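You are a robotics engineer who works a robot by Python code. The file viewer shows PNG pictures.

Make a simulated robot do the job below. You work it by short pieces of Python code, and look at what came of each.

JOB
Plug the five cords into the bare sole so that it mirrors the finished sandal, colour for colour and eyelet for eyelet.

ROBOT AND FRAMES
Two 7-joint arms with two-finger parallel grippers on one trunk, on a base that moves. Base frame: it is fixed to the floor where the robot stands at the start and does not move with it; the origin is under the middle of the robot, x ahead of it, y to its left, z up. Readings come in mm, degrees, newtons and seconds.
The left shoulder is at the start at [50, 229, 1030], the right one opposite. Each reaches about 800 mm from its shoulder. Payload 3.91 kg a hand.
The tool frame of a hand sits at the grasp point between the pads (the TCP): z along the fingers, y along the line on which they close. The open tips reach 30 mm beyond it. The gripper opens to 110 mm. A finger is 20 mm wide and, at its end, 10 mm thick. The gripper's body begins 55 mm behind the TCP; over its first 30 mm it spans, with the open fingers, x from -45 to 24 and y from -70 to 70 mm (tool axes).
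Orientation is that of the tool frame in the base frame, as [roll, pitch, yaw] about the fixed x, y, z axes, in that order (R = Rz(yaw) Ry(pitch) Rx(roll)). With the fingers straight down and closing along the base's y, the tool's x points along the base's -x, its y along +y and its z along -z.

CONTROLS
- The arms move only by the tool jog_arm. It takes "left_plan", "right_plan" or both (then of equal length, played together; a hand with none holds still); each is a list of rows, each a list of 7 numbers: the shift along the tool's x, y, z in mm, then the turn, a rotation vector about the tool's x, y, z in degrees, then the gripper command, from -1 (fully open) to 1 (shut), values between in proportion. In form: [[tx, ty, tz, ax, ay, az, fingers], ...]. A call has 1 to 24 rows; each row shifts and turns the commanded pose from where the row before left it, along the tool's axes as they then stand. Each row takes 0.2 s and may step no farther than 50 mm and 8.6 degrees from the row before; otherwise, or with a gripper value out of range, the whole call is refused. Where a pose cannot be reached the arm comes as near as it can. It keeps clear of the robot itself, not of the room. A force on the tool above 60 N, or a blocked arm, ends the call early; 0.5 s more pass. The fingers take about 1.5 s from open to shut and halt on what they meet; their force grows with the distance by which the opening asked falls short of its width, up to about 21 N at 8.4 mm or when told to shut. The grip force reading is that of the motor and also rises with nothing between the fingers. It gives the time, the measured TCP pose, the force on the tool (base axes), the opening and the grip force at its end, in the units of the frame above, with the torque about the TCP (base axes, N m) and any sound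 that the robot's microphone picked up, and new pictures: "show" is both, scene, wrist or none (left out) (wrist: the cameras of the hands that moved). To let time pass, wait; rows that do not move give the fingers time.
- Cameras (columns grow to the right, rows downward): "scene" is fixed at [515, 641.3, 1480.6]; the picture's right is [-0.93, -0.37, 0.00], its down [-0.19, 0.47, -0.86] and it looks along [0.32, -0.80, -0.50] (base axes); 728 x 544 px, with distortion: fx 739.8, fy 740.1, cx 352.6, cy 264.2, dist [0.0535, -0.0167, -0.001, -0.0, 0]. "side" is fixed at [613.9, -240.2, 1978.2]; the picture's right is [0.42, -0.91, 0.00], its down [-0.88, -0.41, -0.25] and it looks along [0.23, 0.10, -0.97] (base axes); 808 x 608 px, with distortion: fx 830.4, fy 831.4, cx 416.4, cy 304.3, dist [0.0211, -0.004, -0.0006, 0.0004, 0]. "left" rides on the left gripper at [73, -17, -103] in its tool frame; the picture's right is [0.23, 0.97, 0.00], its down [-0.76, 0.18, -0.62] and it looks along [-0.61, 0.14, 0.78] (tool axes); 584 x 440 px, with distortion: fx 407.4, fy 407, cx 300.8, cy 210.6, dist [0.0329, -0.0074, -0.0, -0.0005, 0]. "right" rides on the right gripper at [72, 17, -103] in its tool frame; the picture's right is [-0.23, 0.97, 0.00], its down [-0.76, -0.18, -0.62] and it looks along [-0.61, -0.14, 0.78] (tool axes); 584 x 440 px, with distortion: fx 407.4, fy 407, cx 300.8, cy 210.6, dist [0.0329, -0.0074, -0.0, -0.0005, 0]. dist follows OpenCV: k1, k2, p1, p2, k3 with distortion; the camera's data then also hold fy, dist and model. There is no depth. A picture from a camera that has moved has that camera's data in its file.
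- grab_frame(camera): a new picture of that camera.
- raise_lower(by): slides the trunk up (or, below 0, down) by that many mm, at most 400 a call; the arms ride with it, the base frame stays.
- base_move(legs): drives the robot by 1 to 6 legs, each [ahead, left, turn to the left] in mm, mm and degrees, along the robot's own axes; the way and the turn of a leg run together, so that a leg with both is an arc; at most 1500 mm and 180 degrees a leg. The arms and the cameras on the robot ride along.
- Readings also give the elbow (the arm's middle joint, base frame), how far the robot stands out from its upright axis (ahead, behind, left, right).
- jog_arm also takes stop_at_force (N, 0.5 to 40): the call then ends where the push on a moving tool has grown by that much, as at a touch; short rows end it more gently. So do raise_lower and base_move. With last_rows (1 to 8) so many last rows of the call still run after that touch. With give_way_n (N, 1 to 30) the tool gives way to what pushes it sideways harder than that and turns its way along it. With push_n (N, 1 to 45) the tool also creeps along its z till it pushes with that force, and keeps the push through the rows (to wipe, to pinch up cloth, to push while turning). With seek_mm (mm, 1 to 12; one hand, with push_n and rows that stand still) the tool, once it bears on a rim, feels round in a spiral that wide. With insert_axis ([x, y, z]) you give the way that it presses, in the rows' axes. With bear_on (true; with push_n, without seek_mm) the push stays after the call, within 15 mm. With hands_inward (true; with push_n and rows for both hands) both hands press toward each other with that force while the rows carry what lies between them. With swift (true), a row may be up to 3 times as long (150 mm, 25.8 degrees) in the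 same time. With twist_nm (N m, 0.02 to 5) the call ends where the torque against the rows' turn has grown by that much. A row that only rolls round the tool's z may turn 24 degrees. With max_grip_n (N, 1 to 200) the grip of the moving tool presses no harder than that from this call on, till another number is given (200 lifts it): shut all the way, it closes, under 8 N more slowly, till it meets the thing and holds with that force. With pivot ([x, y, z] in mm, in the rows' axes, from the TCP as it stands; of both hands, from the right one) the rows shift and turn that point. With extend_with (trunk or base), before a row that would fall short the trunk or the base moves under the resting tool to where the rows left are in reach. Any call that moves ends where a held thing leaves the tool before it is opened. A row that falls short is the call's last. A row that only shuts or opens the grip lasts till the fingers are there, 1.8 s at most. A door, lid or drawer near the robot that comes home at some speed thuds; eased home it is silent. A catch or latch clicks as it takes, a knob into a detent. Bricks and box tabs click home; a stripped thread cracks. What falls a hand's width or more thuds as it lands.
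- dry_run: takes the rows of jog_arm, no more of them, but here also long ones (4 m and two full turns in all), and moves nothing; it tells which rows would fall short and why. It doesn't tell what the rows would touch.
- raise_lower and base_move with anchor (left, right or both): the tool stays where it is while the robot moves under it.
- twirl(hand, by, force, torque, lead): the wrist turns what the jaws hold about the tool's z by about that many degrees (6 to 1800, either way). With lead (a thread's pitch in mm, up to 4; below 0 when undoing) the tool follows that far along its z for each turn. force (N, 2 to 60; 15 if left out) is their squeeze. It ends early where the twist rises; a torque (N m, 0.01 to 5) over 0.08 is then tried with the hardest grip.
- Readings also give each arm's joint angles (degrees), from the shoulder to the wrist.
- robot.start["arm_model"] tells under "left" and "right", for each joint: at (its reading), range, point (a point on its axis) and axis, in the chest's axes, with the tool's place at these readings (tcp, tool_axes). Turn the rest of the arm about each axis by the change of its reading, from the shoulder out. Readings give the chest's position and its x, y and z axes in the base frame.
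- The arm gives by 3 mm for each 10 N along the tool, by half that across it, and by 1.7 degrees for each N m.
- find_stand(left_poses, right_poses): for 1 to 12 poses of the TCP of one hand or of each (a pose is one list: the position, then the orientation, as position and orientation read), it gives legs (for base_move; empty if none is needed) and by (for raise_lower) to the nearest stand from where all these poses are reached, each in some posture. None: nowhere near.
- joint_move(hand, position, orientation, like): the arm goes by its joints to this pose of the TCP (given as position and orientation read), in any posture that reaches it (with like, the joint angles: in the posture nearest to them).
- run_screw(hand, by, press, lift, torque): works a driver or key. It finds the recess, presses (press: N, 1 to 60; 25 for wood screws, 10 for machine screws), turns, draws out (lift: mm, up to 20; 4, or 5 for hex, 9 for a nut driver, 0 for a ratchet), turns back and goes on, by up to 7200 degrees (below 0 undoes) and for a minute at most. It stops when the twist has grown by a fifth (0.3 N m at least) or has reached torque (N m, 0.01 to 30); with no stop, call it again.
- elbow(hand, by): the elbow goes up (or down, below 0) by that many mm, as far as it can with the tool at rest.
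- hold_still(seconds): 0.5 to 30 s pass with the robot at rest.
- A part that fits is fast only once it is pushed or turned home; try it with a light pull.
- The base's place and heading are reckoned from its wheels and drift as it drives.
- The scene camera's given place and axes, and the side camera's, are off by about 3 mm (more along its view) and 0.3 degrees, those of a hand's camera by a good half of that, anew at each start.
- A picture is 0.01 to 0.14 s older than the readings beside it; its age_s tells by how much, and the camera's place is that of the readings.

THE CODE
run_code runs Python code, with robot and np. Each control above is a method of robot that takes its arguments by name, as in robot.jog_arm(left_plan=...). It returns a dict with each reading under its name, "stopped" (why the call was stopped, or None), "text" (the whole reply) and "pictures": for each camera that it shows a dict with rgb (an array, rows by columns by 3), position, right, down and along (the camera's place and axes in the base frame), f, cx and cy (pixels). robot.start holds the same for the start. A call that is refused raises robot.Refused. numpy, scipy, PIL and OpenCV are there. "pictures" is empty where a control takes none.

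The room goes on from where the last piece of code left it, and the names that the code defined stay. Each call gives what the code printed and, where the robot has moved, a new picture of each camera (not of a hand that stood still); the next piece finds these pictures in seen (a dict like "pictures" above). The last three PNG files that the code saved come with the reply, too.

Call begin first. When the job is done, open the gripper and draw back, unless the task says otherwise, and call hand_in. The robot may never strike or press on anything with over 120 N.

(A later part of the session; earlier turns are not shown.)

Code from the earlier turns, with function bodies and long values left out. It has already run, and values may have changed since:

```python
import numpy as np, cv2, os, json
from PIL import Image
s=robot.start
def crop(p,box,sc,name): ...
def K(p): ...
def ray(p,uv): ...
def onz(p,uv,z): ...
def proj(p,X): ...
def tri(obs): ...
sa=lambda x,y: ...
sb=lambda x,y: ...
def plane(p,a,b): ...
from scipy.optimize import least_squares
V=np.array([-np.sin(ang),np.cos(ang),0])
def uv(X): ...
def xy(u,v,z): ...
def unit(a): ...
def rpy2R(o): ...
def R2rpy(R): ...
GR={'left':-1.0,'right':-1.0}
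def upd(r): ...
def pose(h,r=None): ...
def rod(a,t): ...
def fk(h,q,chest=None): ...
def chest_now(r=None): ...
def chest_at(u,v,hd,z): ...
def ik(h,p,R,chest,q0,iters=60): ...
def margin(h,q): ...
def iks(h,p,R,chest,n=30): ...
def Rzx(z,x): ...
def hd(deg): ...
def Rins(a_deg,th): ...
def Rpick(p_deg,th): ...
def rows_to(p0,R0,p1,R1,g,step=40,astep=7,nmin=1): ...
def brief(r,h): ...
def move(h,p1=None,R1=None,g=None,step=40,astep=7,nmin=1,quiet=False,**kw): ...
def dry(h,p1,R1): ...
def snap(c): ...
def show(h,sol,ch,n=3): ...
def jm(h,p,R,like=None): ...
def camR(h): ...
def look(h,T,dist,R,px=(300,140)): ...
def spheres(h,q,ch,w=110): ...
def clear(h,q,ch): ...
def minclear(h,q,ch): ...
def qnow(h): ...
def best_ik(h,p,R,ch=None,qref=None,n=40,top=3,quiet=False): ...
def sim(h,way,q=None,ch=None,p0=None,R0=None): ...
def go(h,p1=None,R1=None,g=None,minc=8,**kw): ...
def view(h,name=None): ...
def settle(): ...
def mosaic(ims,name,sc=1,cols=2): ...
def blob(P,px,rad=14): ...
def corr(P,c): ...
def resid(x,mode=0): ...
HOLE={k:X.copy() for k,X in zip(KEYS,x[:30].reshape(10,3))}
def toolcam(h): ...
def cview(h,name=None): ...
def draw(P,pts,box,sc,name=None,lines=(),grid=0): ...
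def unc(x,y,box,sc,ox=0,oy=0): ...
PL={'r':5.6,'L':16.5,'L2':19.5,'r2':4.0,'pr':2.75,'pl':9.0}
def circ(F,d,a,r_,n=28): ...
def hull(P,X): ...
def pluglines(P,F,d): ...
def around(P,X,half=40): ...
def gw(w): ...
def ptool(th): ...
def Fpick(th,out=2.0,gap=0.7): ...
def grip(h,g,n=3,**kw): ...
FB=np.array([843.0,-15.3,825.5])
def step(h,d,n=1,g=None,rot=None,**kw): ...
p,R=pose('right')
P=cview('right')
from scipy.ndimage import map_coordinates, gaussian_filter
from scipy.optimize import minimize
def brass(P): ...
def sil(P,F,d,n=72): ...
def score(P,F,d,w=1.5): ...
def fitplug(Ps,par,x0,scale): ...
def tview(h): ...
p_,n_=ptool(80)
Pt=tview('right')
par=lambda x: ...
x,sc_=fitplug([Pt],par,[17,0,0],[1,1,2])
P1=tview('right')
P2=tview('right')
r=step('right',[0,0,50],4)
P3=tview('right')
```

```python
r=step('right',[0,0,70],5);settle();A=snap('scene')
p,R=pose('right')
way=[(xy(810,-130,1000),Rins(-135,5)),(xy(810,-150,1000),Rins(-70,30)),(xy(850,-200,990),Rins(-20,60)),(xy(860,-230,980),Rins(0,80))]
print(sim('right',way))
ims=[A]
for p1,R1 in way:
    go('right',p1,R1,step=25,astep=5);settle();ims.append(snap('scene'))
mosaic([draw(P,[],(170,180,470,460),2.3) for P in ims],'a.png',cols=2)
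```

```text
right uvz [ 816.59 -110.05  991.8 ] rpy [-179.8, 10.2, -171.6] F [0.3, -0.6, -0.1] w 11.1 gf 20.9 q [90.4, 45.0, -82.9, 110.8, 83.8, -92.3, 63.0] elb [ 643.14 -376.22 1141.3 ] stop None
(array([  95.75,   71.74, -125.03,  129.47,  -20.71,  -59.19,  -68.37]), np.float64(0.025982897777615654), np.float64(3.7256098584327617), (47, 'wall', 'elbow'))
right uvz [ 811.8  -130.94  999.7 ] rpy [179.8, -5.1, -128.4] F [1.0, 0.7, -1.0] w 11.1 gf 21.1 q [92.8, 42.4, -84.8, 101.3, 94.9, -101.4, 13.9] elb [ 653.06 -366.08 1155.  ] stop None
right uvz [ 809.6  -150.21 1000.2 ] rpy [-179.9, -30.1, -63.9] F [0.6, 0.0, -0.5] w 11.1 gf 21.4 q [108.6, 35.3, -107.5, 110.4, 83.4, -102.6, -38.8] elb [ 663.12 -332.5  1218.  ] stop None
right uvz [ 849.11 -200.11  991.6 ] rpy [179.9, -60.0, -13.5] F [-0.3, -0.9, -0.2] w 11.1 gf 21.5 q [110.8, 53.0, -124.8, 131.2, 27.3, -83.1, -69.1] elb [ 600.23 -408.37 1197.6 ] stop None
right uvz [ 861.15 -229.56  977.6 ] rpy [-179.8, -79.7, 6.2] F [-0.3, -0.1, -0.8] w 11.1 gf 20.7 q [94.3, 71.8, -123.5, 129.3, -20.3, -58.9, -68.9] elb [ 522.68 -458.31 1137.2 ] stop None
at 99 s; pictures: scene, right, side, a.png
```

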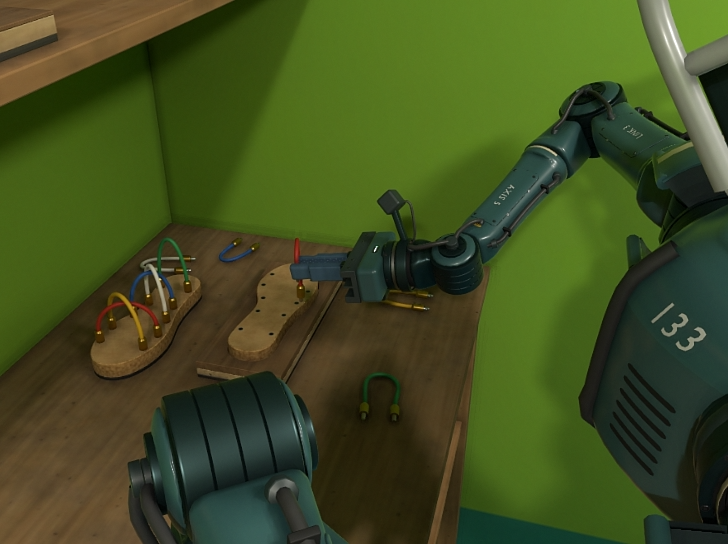

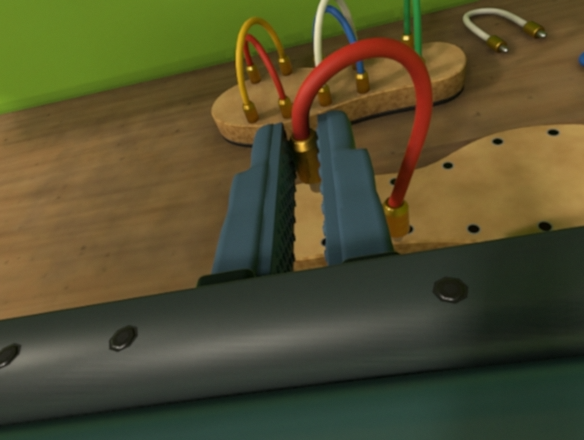

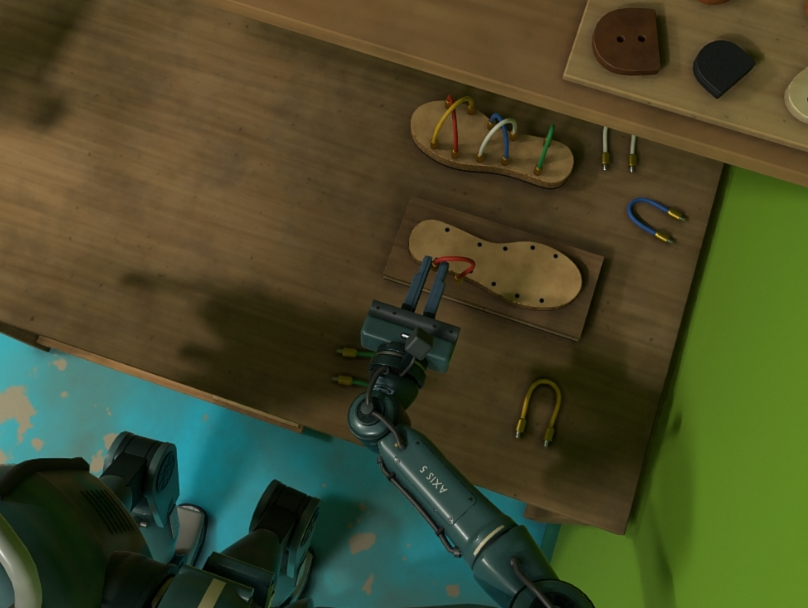

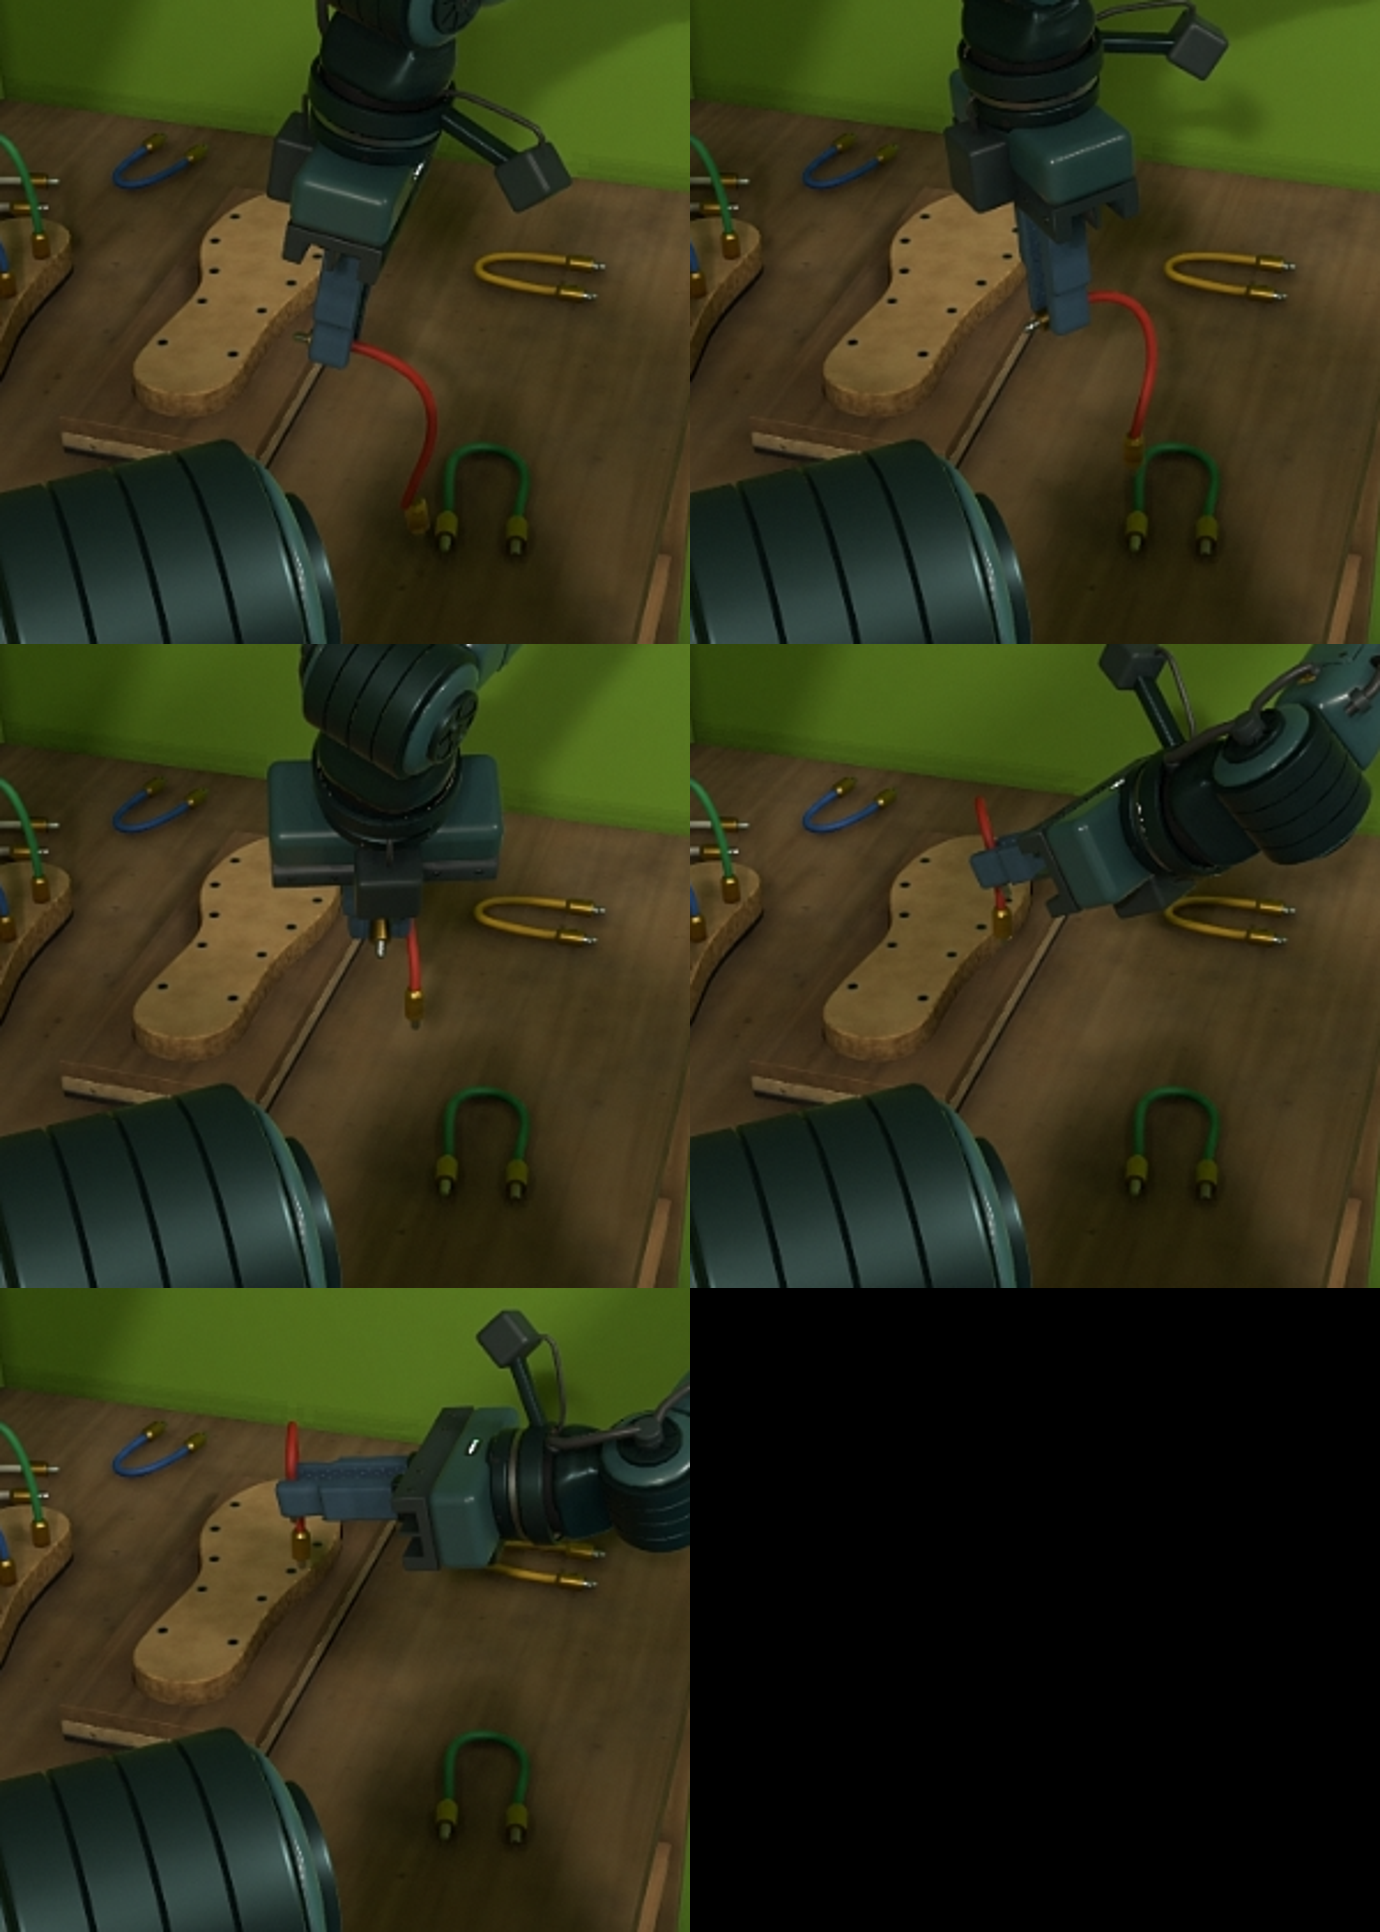

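```python
HELD={'F':17.1*p_+25.9*n_,'d':p_.copy()}
def tcp_for(Fw,R): return np.array(Fw,float)-R@HELD['F']
Ri=Rins(25,80)
way=[(tcp_for(HOLE['n2']+[0,0,80],Ri),Ri),(tcp_for(HOLE['n2'],Ri),Ri)]
print(sim('right',way))
go('right',*way[0],step=20,astep=4);settle()
RL=Rpick(-82,52);pl=look('left',HOLE['n2']+[0,0,25],320,RL,px=(300,130));print(uv(pl))
print(sim('left',[(pl+[0,0,60]+60*V,RL),(pl,RL)]))
go('left',pl+[0,0,60]+60*V,RL);go('left',pl,RL);settle()
```

```text
(array([  80.06,   76.19, -121.63,   88.61, -113.24,  -32.93,   16.09]), np.float64(0.21928538967245798), np.float64(18.91130334426869), (18, 'sole', 'body'))
right uvz [ 888.5  -357.88  963.9 ] rpy [179.1, -80.2, 32.4] F [0.7, -0.2, -0.2] w 11.1 gf 21.2 q [92.3, 85.1, -119.1, 97.6, -130.0, -20.3, 32.4] elb [ 452.06 -476.54 1130.3 ] stop None
[ 873.   -179.94  988.88]
(array([ 88.89, -12.97, -87.98,  51.38, 100.62, -55.06, -21.23]), np.float64(0.0321403226585377), np.float64(10.032207765693023), (80, 'shelf', 'wrist'))
left uvz [ 873.18 -119.52 1047.9 ] rpy [179.8, 37.8, 104.1] F [-0.7, -0.2, -0.6] w 110.2 gf 0.0 q [93.1, -0.9, -83.8, 65.8, 100.6, -60.4, -17.1] elb [ 722.74  264.99 1164.4 ] stop None
left uvz [ 872.49 -181.23  989.  ] rpy [-179.7, 38.2, 104.9] F [0.7, -0.4, -0.7] w 110.2 gf 0.1 q [86.9, -13.0, -85.5, 51.6, 97.3, -56.0, -20.6] elb [ 711.6   200.74 1128.8 ] stop None
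at 109 s; pictures: scene, right, left, side
```

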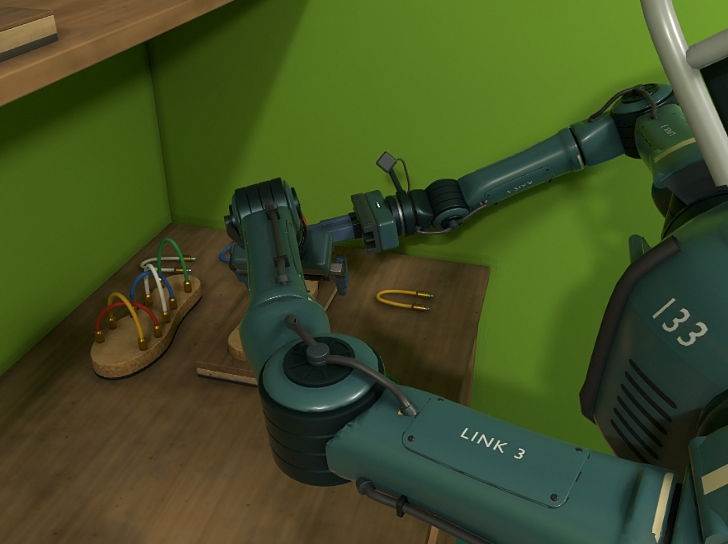

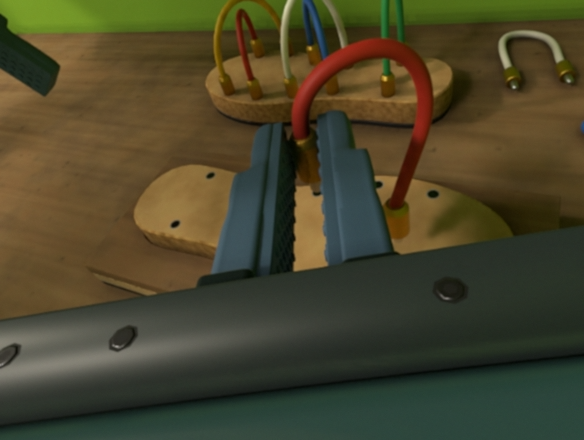

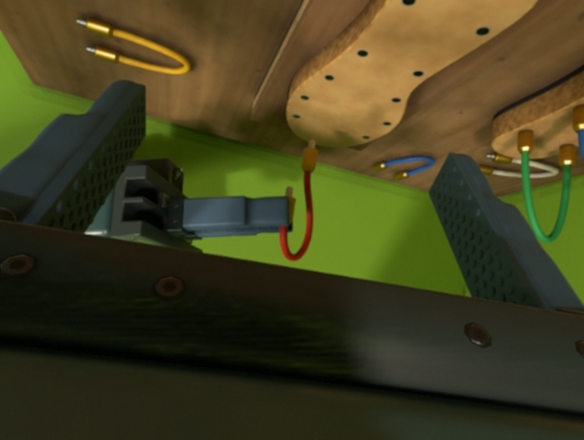

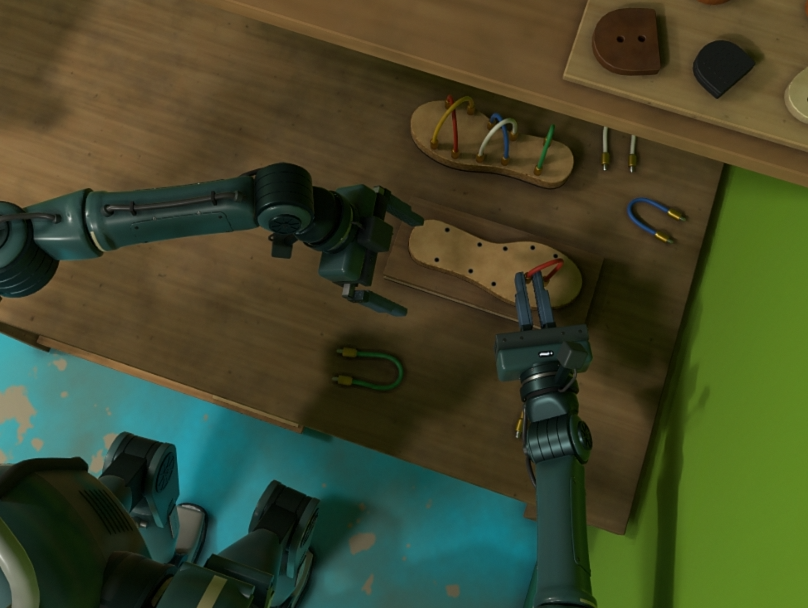

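```python
def pnp(P,sp=1.5,sr=0.2,rad=9,maxd=7,skip=(),verbose=True):
    ob=[]
    for k,X in HOLE.items():
        if k in skip: continue
        pr=proj(P,X);b=blob(P,pr,rad)
        if b is None: b=blob(P,pr,rad+4)
        if b is not None and np.linalg.norm(b[0]-pr)<maxd: ob.append((k,X,b[0]))
    if not ob:
        print('no eyelets');return P
    X=np.array([o[1] for o in ob]);q=np.array([o[2] for o in ob])
    f=lambda e:np.r_[((proj(corr(P,e),X)-q)/0.25).ravel(),e[:3]/sp,e[3:]/sr]
    r=least_squares(f,np.zeros(6),loss='soft_l1');Q=corr(P,r.x)
    if verbose: print('pnp',[o[0] for o in ob],'corr',r.x,'res',np.linalg.norm(np.atleast_2d(proj(Q,X)-q),axis=1))
    Q['e']=r.x;Q['n']=len(ob);return Q
def flip(im): return np.ascontiguousarray(im[::-1,::-1])
PLft=pnp(cview('left'))
p,R=pose('right');Fw=p+R@HELD['F'];dw=R@HELD['d'];print(uv(Fw),dw)
Image.fromarray(flip(draw(PLft,[proj(PLft,X) for X in HOLE.values()],(230,50,410,270),6,lines=pluglines(PLft,Fw,dw)))).save('a.png')
Pt=tview('right');draw(Pt,[],(270,120,350,210),10,'b.png',lines=pluglines(Pt,HELD['F'],HELD['d']));
```

```text
pnp ['f1', 'f2', 'f3', 'f4', 'f5', 'n1', 'n2', 'n3', 'n4'] corr [ 0.94  0.79 -2.45 -0.03  0.26 -0.17] res [0.12 0.15 0.11 0.04 0.12 0.15 0.12 0.17 0.05]
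[ 912.05 -345.57  946.54] [ 0.01 -0.   -1.  ]
at 109 s; pictures: a.png, b.png
```

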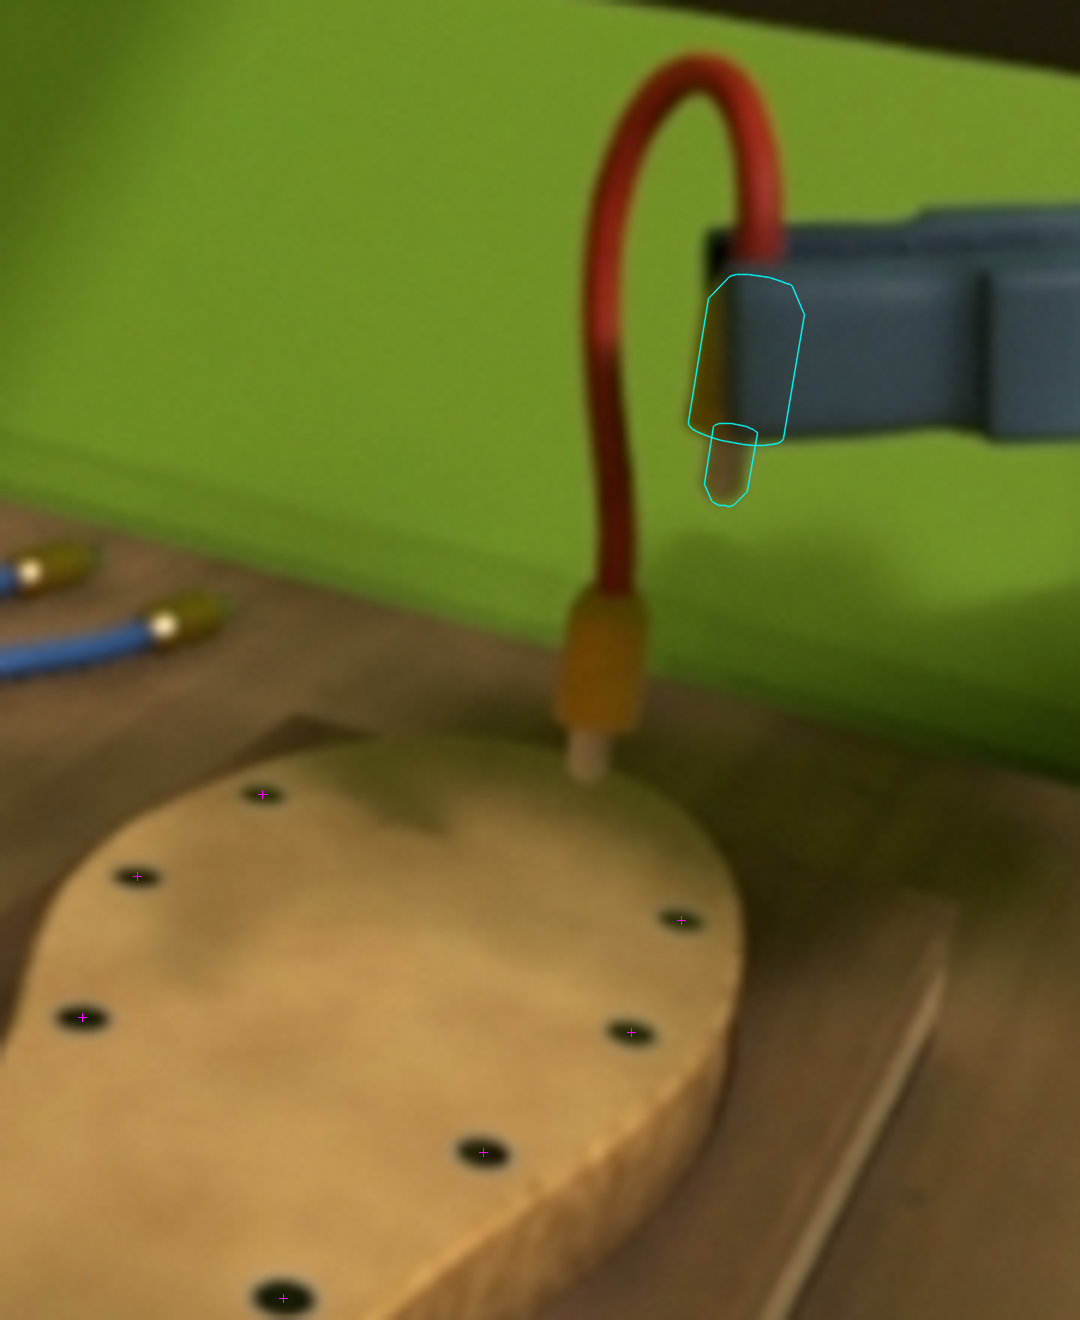

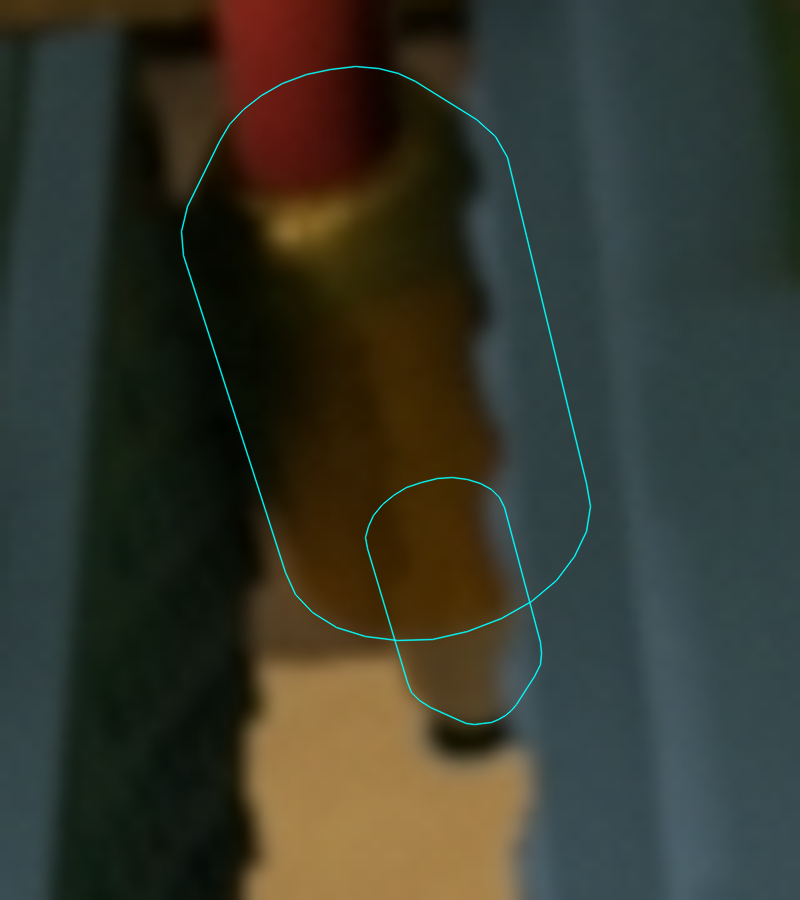

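```python
def lview():
    Q=dict(PLft);Q['rgb']=snap('left')['rgb'];Q.pop('br',None);return Q
ims=[]
for hgt in (55,42,30,16):
    go('right',tcp_for(HOLE['n2']+[0,0,hgt],Ri),Ri,step=4);settle()
    Q=lview();p,R=pose('right');ims.append(flip(draw(Q,[],(230,50,410,250),3.5,lines=pluglines(Q,p+R@HELD['F'],R@HELD['d']))))
mosaic(ims,'a.png')
```

```text
right uvz [ 889.49 -351.85  935.2 ] rpy [179.3, -79.6, 32.1] F [-1.0, -0.5, -0.3] w 11.1 gf 20.9 q [86.3, 82.1, -118.7, 95.5, -120.6, -24.0, 22.5] elb [ 467.39 -474.46 1131.9 ] stop None
right uvz [ 888.22 -354.13  922.9 ] rpy [179.2, -80.2, 32.2] F [-0.7, 0.1, -0.2] w 11.1 gf 20.9 q [84.0, 81.0, -118.9, 93.7, -118.6, -26.9, 20.4] elb [ 472.63 -473.55 1127.9 ] stop None
right uvz [ 889.57 -354.68  911.7 ] rpy [179.8, -79.8, 32.2] F [-0.6, -0.1, -0.1] w 11.1 gf 20.8 q [82.7, 79.6, -119.3, 92.0, -118.8, -28.4, 20.7] elb [ 481.35 -468.6  1125.5 ] stop None
right uvz [ 887.85 -352.98  898.9 ] rpy [-179.8, -79.8, 31.4] F [0.9, 0.3, -0.5] w 11.1 gf 20.9 q [80.0, 78.2, -118.9, 90.9, -115.3, -30.1, 17.3] elb [ 483.84 -470.6  1120.  ] stop None
at 116 s; pictures: scene, right, side, a.png
```

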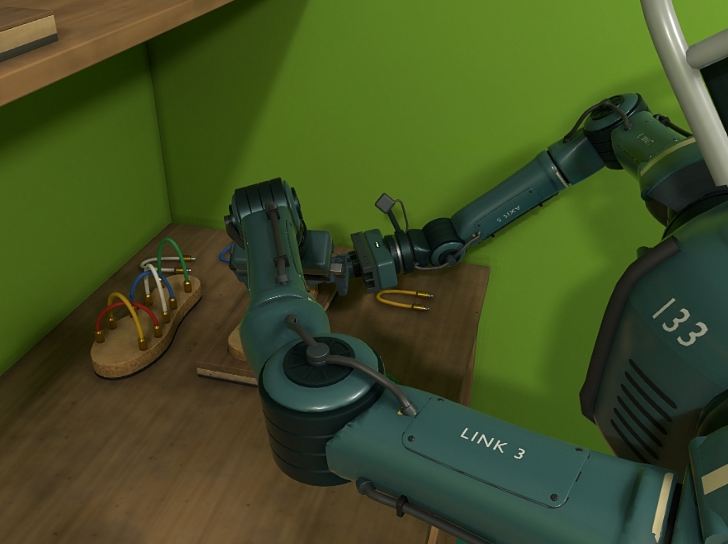

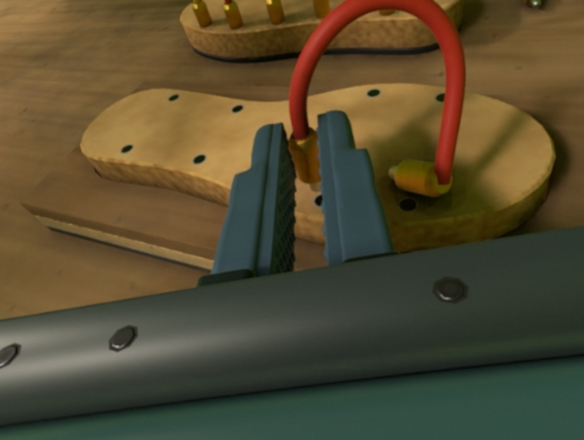

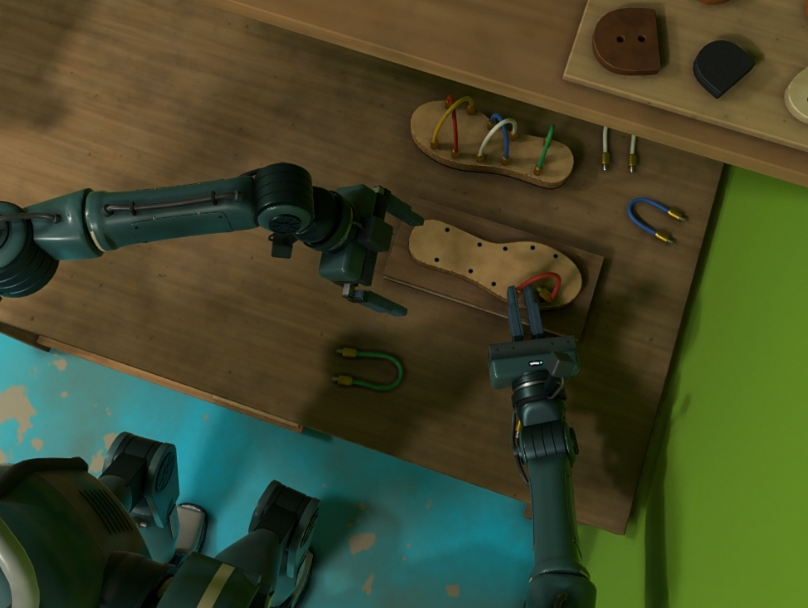

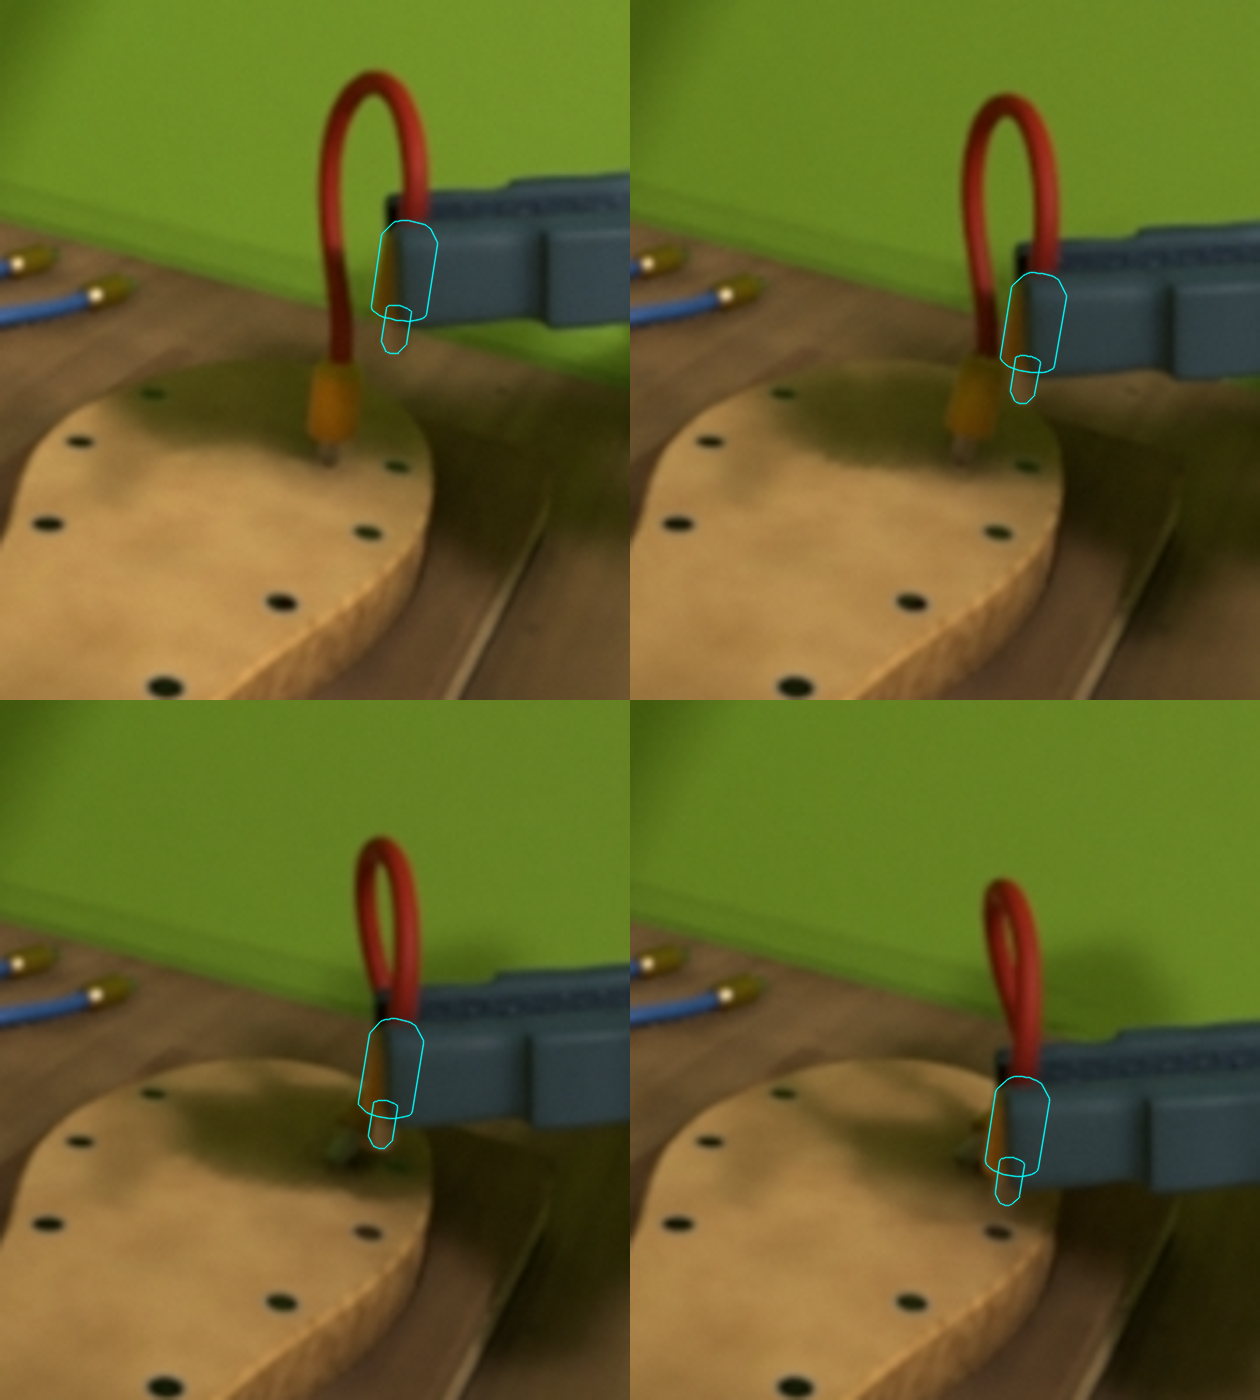

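```python
def toolpose_from(P):
    T=toolcam(P['hand']);Rc=np.stack([P['right'],P['down'],P['along']],1);Rt=np.stack([T['right'],T['down'],T['along']],1)
    R=Rc@Rt.T;return P['position']-R@T['position'],R
def check(k,skip=(),name='a.png',left=True):
    P=pnp(cview('right'),sp=0.6,sr=0.12,skip=tuple(skip)+(k,));p,R=toolpose_from(P)
    Fw=p+R@HELD['F'];dw=R@HELD['d'];tip=Fw+PL['pl']*dw
    p2,R2=pose('right');tip2=p2+R2@(HELD['F']+PL['pl']*HELD['d'])
    print('tip-hole uvz: by camera',uv(tip-HOLE[k]),'by reading',uv(tip2-HOLE[k]),'axis',uv(dw))
    ax=lambda Q:[(proj(Q,HOLE[k]),proj(Q,HOLE[k]+[0,0,12]))]
    ims=[draw(P,[proj(P,HOLE[k])],around(P,tip,45),7,lines=pluglines(P,Fw,dw)+ax(P))]
    if left:
        Q=lview();ims.append(flip(draw(Q,[proj(Q,HOLE[k])],around(Q,tip,30),10.5,lines=pluglines(Q,Fw,dw)+ax(Q))))
    mosaic(ims,name);return tip-HOLE[k]
e=check('n2',skip=('f1',))
```

```text
pnp ['f2', 'f4', 'f5', 'n4', 'n5'] corr [ 0.34  0.43  0.65 -0.05  0.04  0.  ] res [0.06 0.05 0.08 0.08 0.06]
tip-hole uvz: by camera [-0.32  0.18  6.85] by reading [-0.91  0.85  8.21] axis [-0.01 -0.   -1.  ]
at 116 s; pictures: a.png
```

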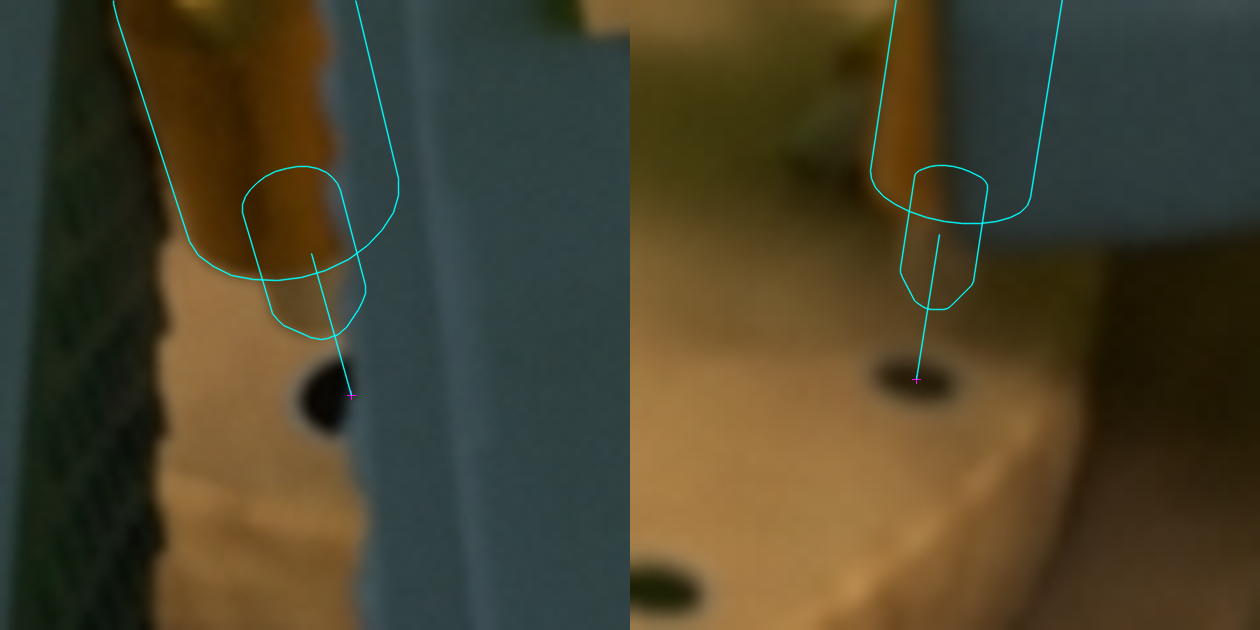

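```python
def nudge(h,d,still=3,**kw):
    p,R=pose(h);rows=[[*map(float,R.T@np.array(d,float)),0,0,0,GR[h]]]+[[0,0,0,0,0,0,GR[h]]]*still
    r=upd(robot.jog_arm(**{h+'_plan':rows},**kw));return r
def meanF(r,h):
    for k in r:
        if k.startswith(h) and 'mean' in k: return np.array(r[k],float)
    return np.array(r[h+'_force'],float)
def extra(r): return [l for l in r['text'].split('\n') if any(w in l for w in ('sound','click','thud','heard','microphone','crack'))]
r=nudge('right',xy(0.3,-0.2,-4.0));print(r['text'])
tot=4.0
for i in range(9):
    r=nudge('right',[0,0,-1.5]);tot+=1.5;p,R=pose('right');F=meanF(r,'right')
    print(tot,'F-hole',uv(p+R@HELD['F']-HOLE['n2']),'force',uv(F),r['right_torque'],r['right_width'],extra(r),r['stopped'])
    if F[2]>12 or abs(F[2])>12 or r['stopped']: break
e=check('n2',skip=('f1',))
```

```text
clock: 117.0
left_position: [887.4, -81.2, 989.4]
left_orientation: [-179.7, 38.3, 105.0]
left_force: [0.7, -0.4, -0.4]
left_mean force: [0.35, -0.09, -0.48]
left_torque: [0.02, -0.03, 0.0]
left_width: 110.2
left_finger_force: 0.0
left_joint angles: [87.0, -12.9, -85.5, 51.8, 97.3, -55.9, -20.5]
left_elbow: [684.3, 280.0, 1128.8]
right_position: [921.6, -251.8, 894.4]
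right_orientation: [-179.8, -79.8, 31.3]
right_force: [0.3, 0.4, -0.5]
right_mean force: [-0.06, -0.08, -0.41]
right_torque: [-0.01, -0.01, 0.01]
right_width: 11.1
right_finger_force: 21.0
right_joint angles: [79.3, 77.8, -118.9, 90.3, -114.8, -30.8, 16.9]
right_elbow: [541.1, -409.0, 1117.1]
right joints allow a turn about the tool's z of: [160.0, -190.0]
trunk travel left (down, up): [-363.0, 140.0]
robot x, y, heading: [357.4, 103.6, 6.1]
stands out: [582.0, 295.0, 295.0, 584.0]
chest position: [354.4, 101.0, 1143.0]
chest axes: [[0.9944, 0.106, 0.0], [-0.106, 0.9944, 0.0], [0.0, 0.0, 1.0]]
stops so far: 1
5.5 F-hole [-0.6   0.63 11.91] force [-0.12  0.21 -0.05] [0.01, -0.01, 0.01] 11.1 [] None
7.0 F-hole [-0.96  0.3   8.51] force [-0.12  0.21 -0.12] [-0.03, -0.01, -0.03] 11.1 [] None
8.5 F-hole [-0.08  0.11  8.95] force [ 0.13 -0.09  1.71] [0.01, -0.06, -0.02] 11.1 [] None
10.0 F-hole [-0.69  1.29  7.25] force [ 0.06 -0.63  3.55] [0.05, -0.07, -0.01] 11.1 [] None
11.5 F-hole [-1.77  0.79  7.29] force [-0.63 -0.97  4.67] [0.01, -0.09, 0.02] 11.1 [] None
13.0 F-hole [-0.41  1.38  5.73] force [-1.12 -0.83  5.81] [0.04, -0.13, -0.02] 11.1 [] None
14.5 F-hole [-0.47  1.29  5.33] force [-1.82 -1.36  7.92] [0.08, -0.15, -0.02] 11.1 [] None
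16.0 F-hole [-0.71  0.26  6.52] force [-2.36 -1.22  9.49] [0.07, -0.17, 0.02] 11.1 [] None
17.5 F-hole [ 0.2  -0.17  5.27] force [-2.   -1.16 10.95] [0.11, -0.21, -0.04] 11.1 [] None
pnp ['f2', 'f4', 'f5', 'n4', 'n5'] corr [-0.22  0.7   0.43 -0.12 -0.05 -0.1 ] res [0.11 0.09 0.07 0.11 0.04]
tip-hole uvz: by camera [ 0.2  -0.   -5.22] by reading [ 0.33 -0.14 -4.23] axis [ 0.01  0.   -1.  ]
at 125 s; pictures: scene, right, side, a.png
```

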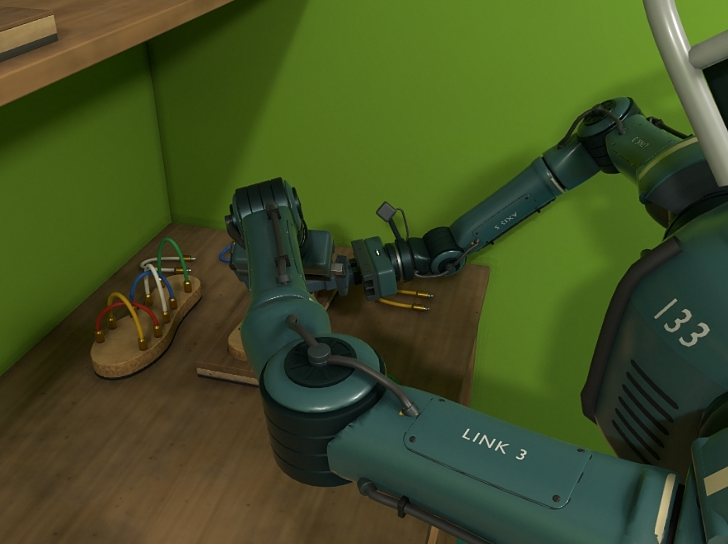

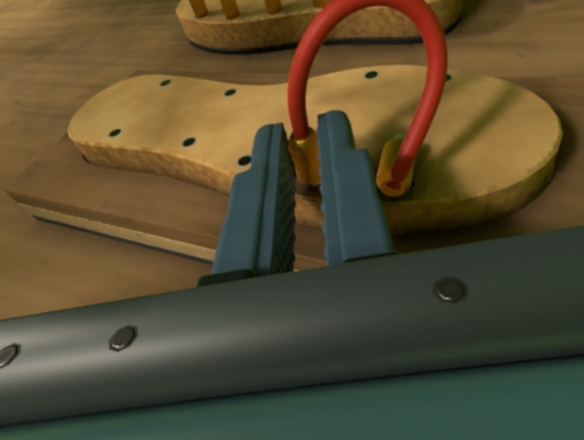

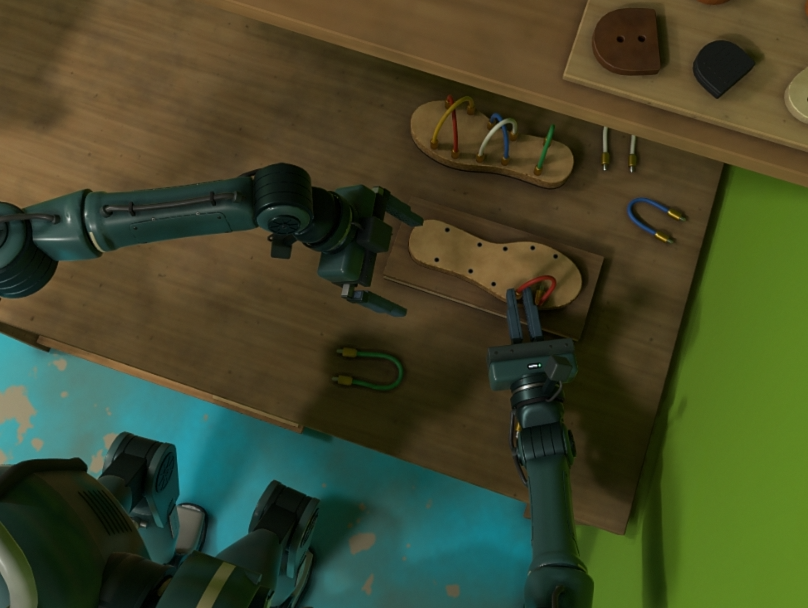

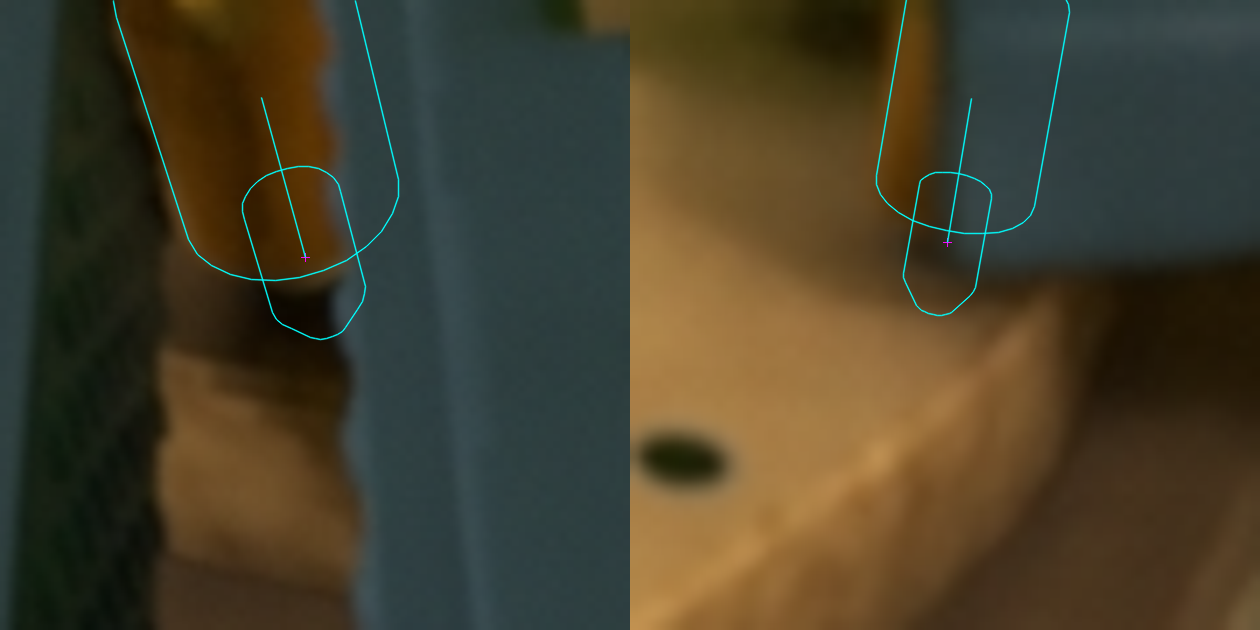

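```python
for i in range(7):
    r=nudge('right',[0,0,-1.5]);tot+=1.5;p,R=pose('right');F=meanF(r,'right')
    P=pnp(cview('right'),sp=0.6,sr=0.12,skip=('f1','n2'),verbose=False);pc,Rc=toolpose_from(P)
    print(tot,'F-hole',uv(pc+Rc@HELD['F']-HOLE['n2']),'force',uv(F),r['right_torque'],r['right_width'],extra(r),r['stopped'],[k for k in r if k not in s and 'mean' not in k])
    if F[2]>22 or r['stopped'] or extra(r): break
e=check('n2',skip=('f1',))
```

```text
19.0 F-hole [0.37 0.27 3.57] force [-1.43 -0.96 11.6 ] [0.14, -0.24, 0.0] 11.1 [] None ["right joints allow a turn about the tool's z of", 'stops so far']
20.5 F-hole [0.39 0.33 2.75] force [-0.47 -0.95 12.59] [0.15, -0.27, 0.01] 11.1 [] None ["right joints allow a turn about the tool's z of", 'stops so far']
22.0 F-hole [0.82 0.34 1.91] force [-1.09  0.46 12.83] [0.2, -0.23, -0.02] 11.1 [] None ["right joints allow a turn about the tool's z of", 'stops so far']
23.5 F-hole [1.   0.42 0.32] force [ 0.91 -0.3  13.57] [0.16, -0.32, 0.0] 11.1 [] None ["right joints allow a turn about the tool's z of", 'stops so far']
25.0 F-hole [ 0.84  0.32 -2.62] force [ 1.75 -0.37 11.  ] [0.13, -0.25, -0.06] 11.1 [] None ["right joints allow a turn about the tool's z of", 'stops so far']
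26.5 F-hole [ 0.83  0.33 -2.68] force [-0.73 -0.95 12.75] [0.16, -0.26, 0.0] 11.1 [] None ["right joints allow a turn about the tool's z of", 'stops so far']
28.0 F-hole [ 0.86  0.37 -2.74] force [-1.34 -1.07 14.12] [0.21, -0.27, 0.01] 11.1 [] None ["right joints allow a turn about the tool's z of", 'stops so far']
pnp ['f2', 'f4', 'f5', 'n3', 'n4', 'n5'] corr [ 0.09  0.12  0.32 -0.13 -0.08 -0.18] res [0.07 0.08 0.19 0.19 0.1  0.06]
tip-hole uvz: by camera [  1.11   0.43 -12.23] by reading [  0.47   0.94 -11.66] axis [ 0.03  0.01 -1.  ]
at 132 s; pictures: scene, right, side, a.png
```

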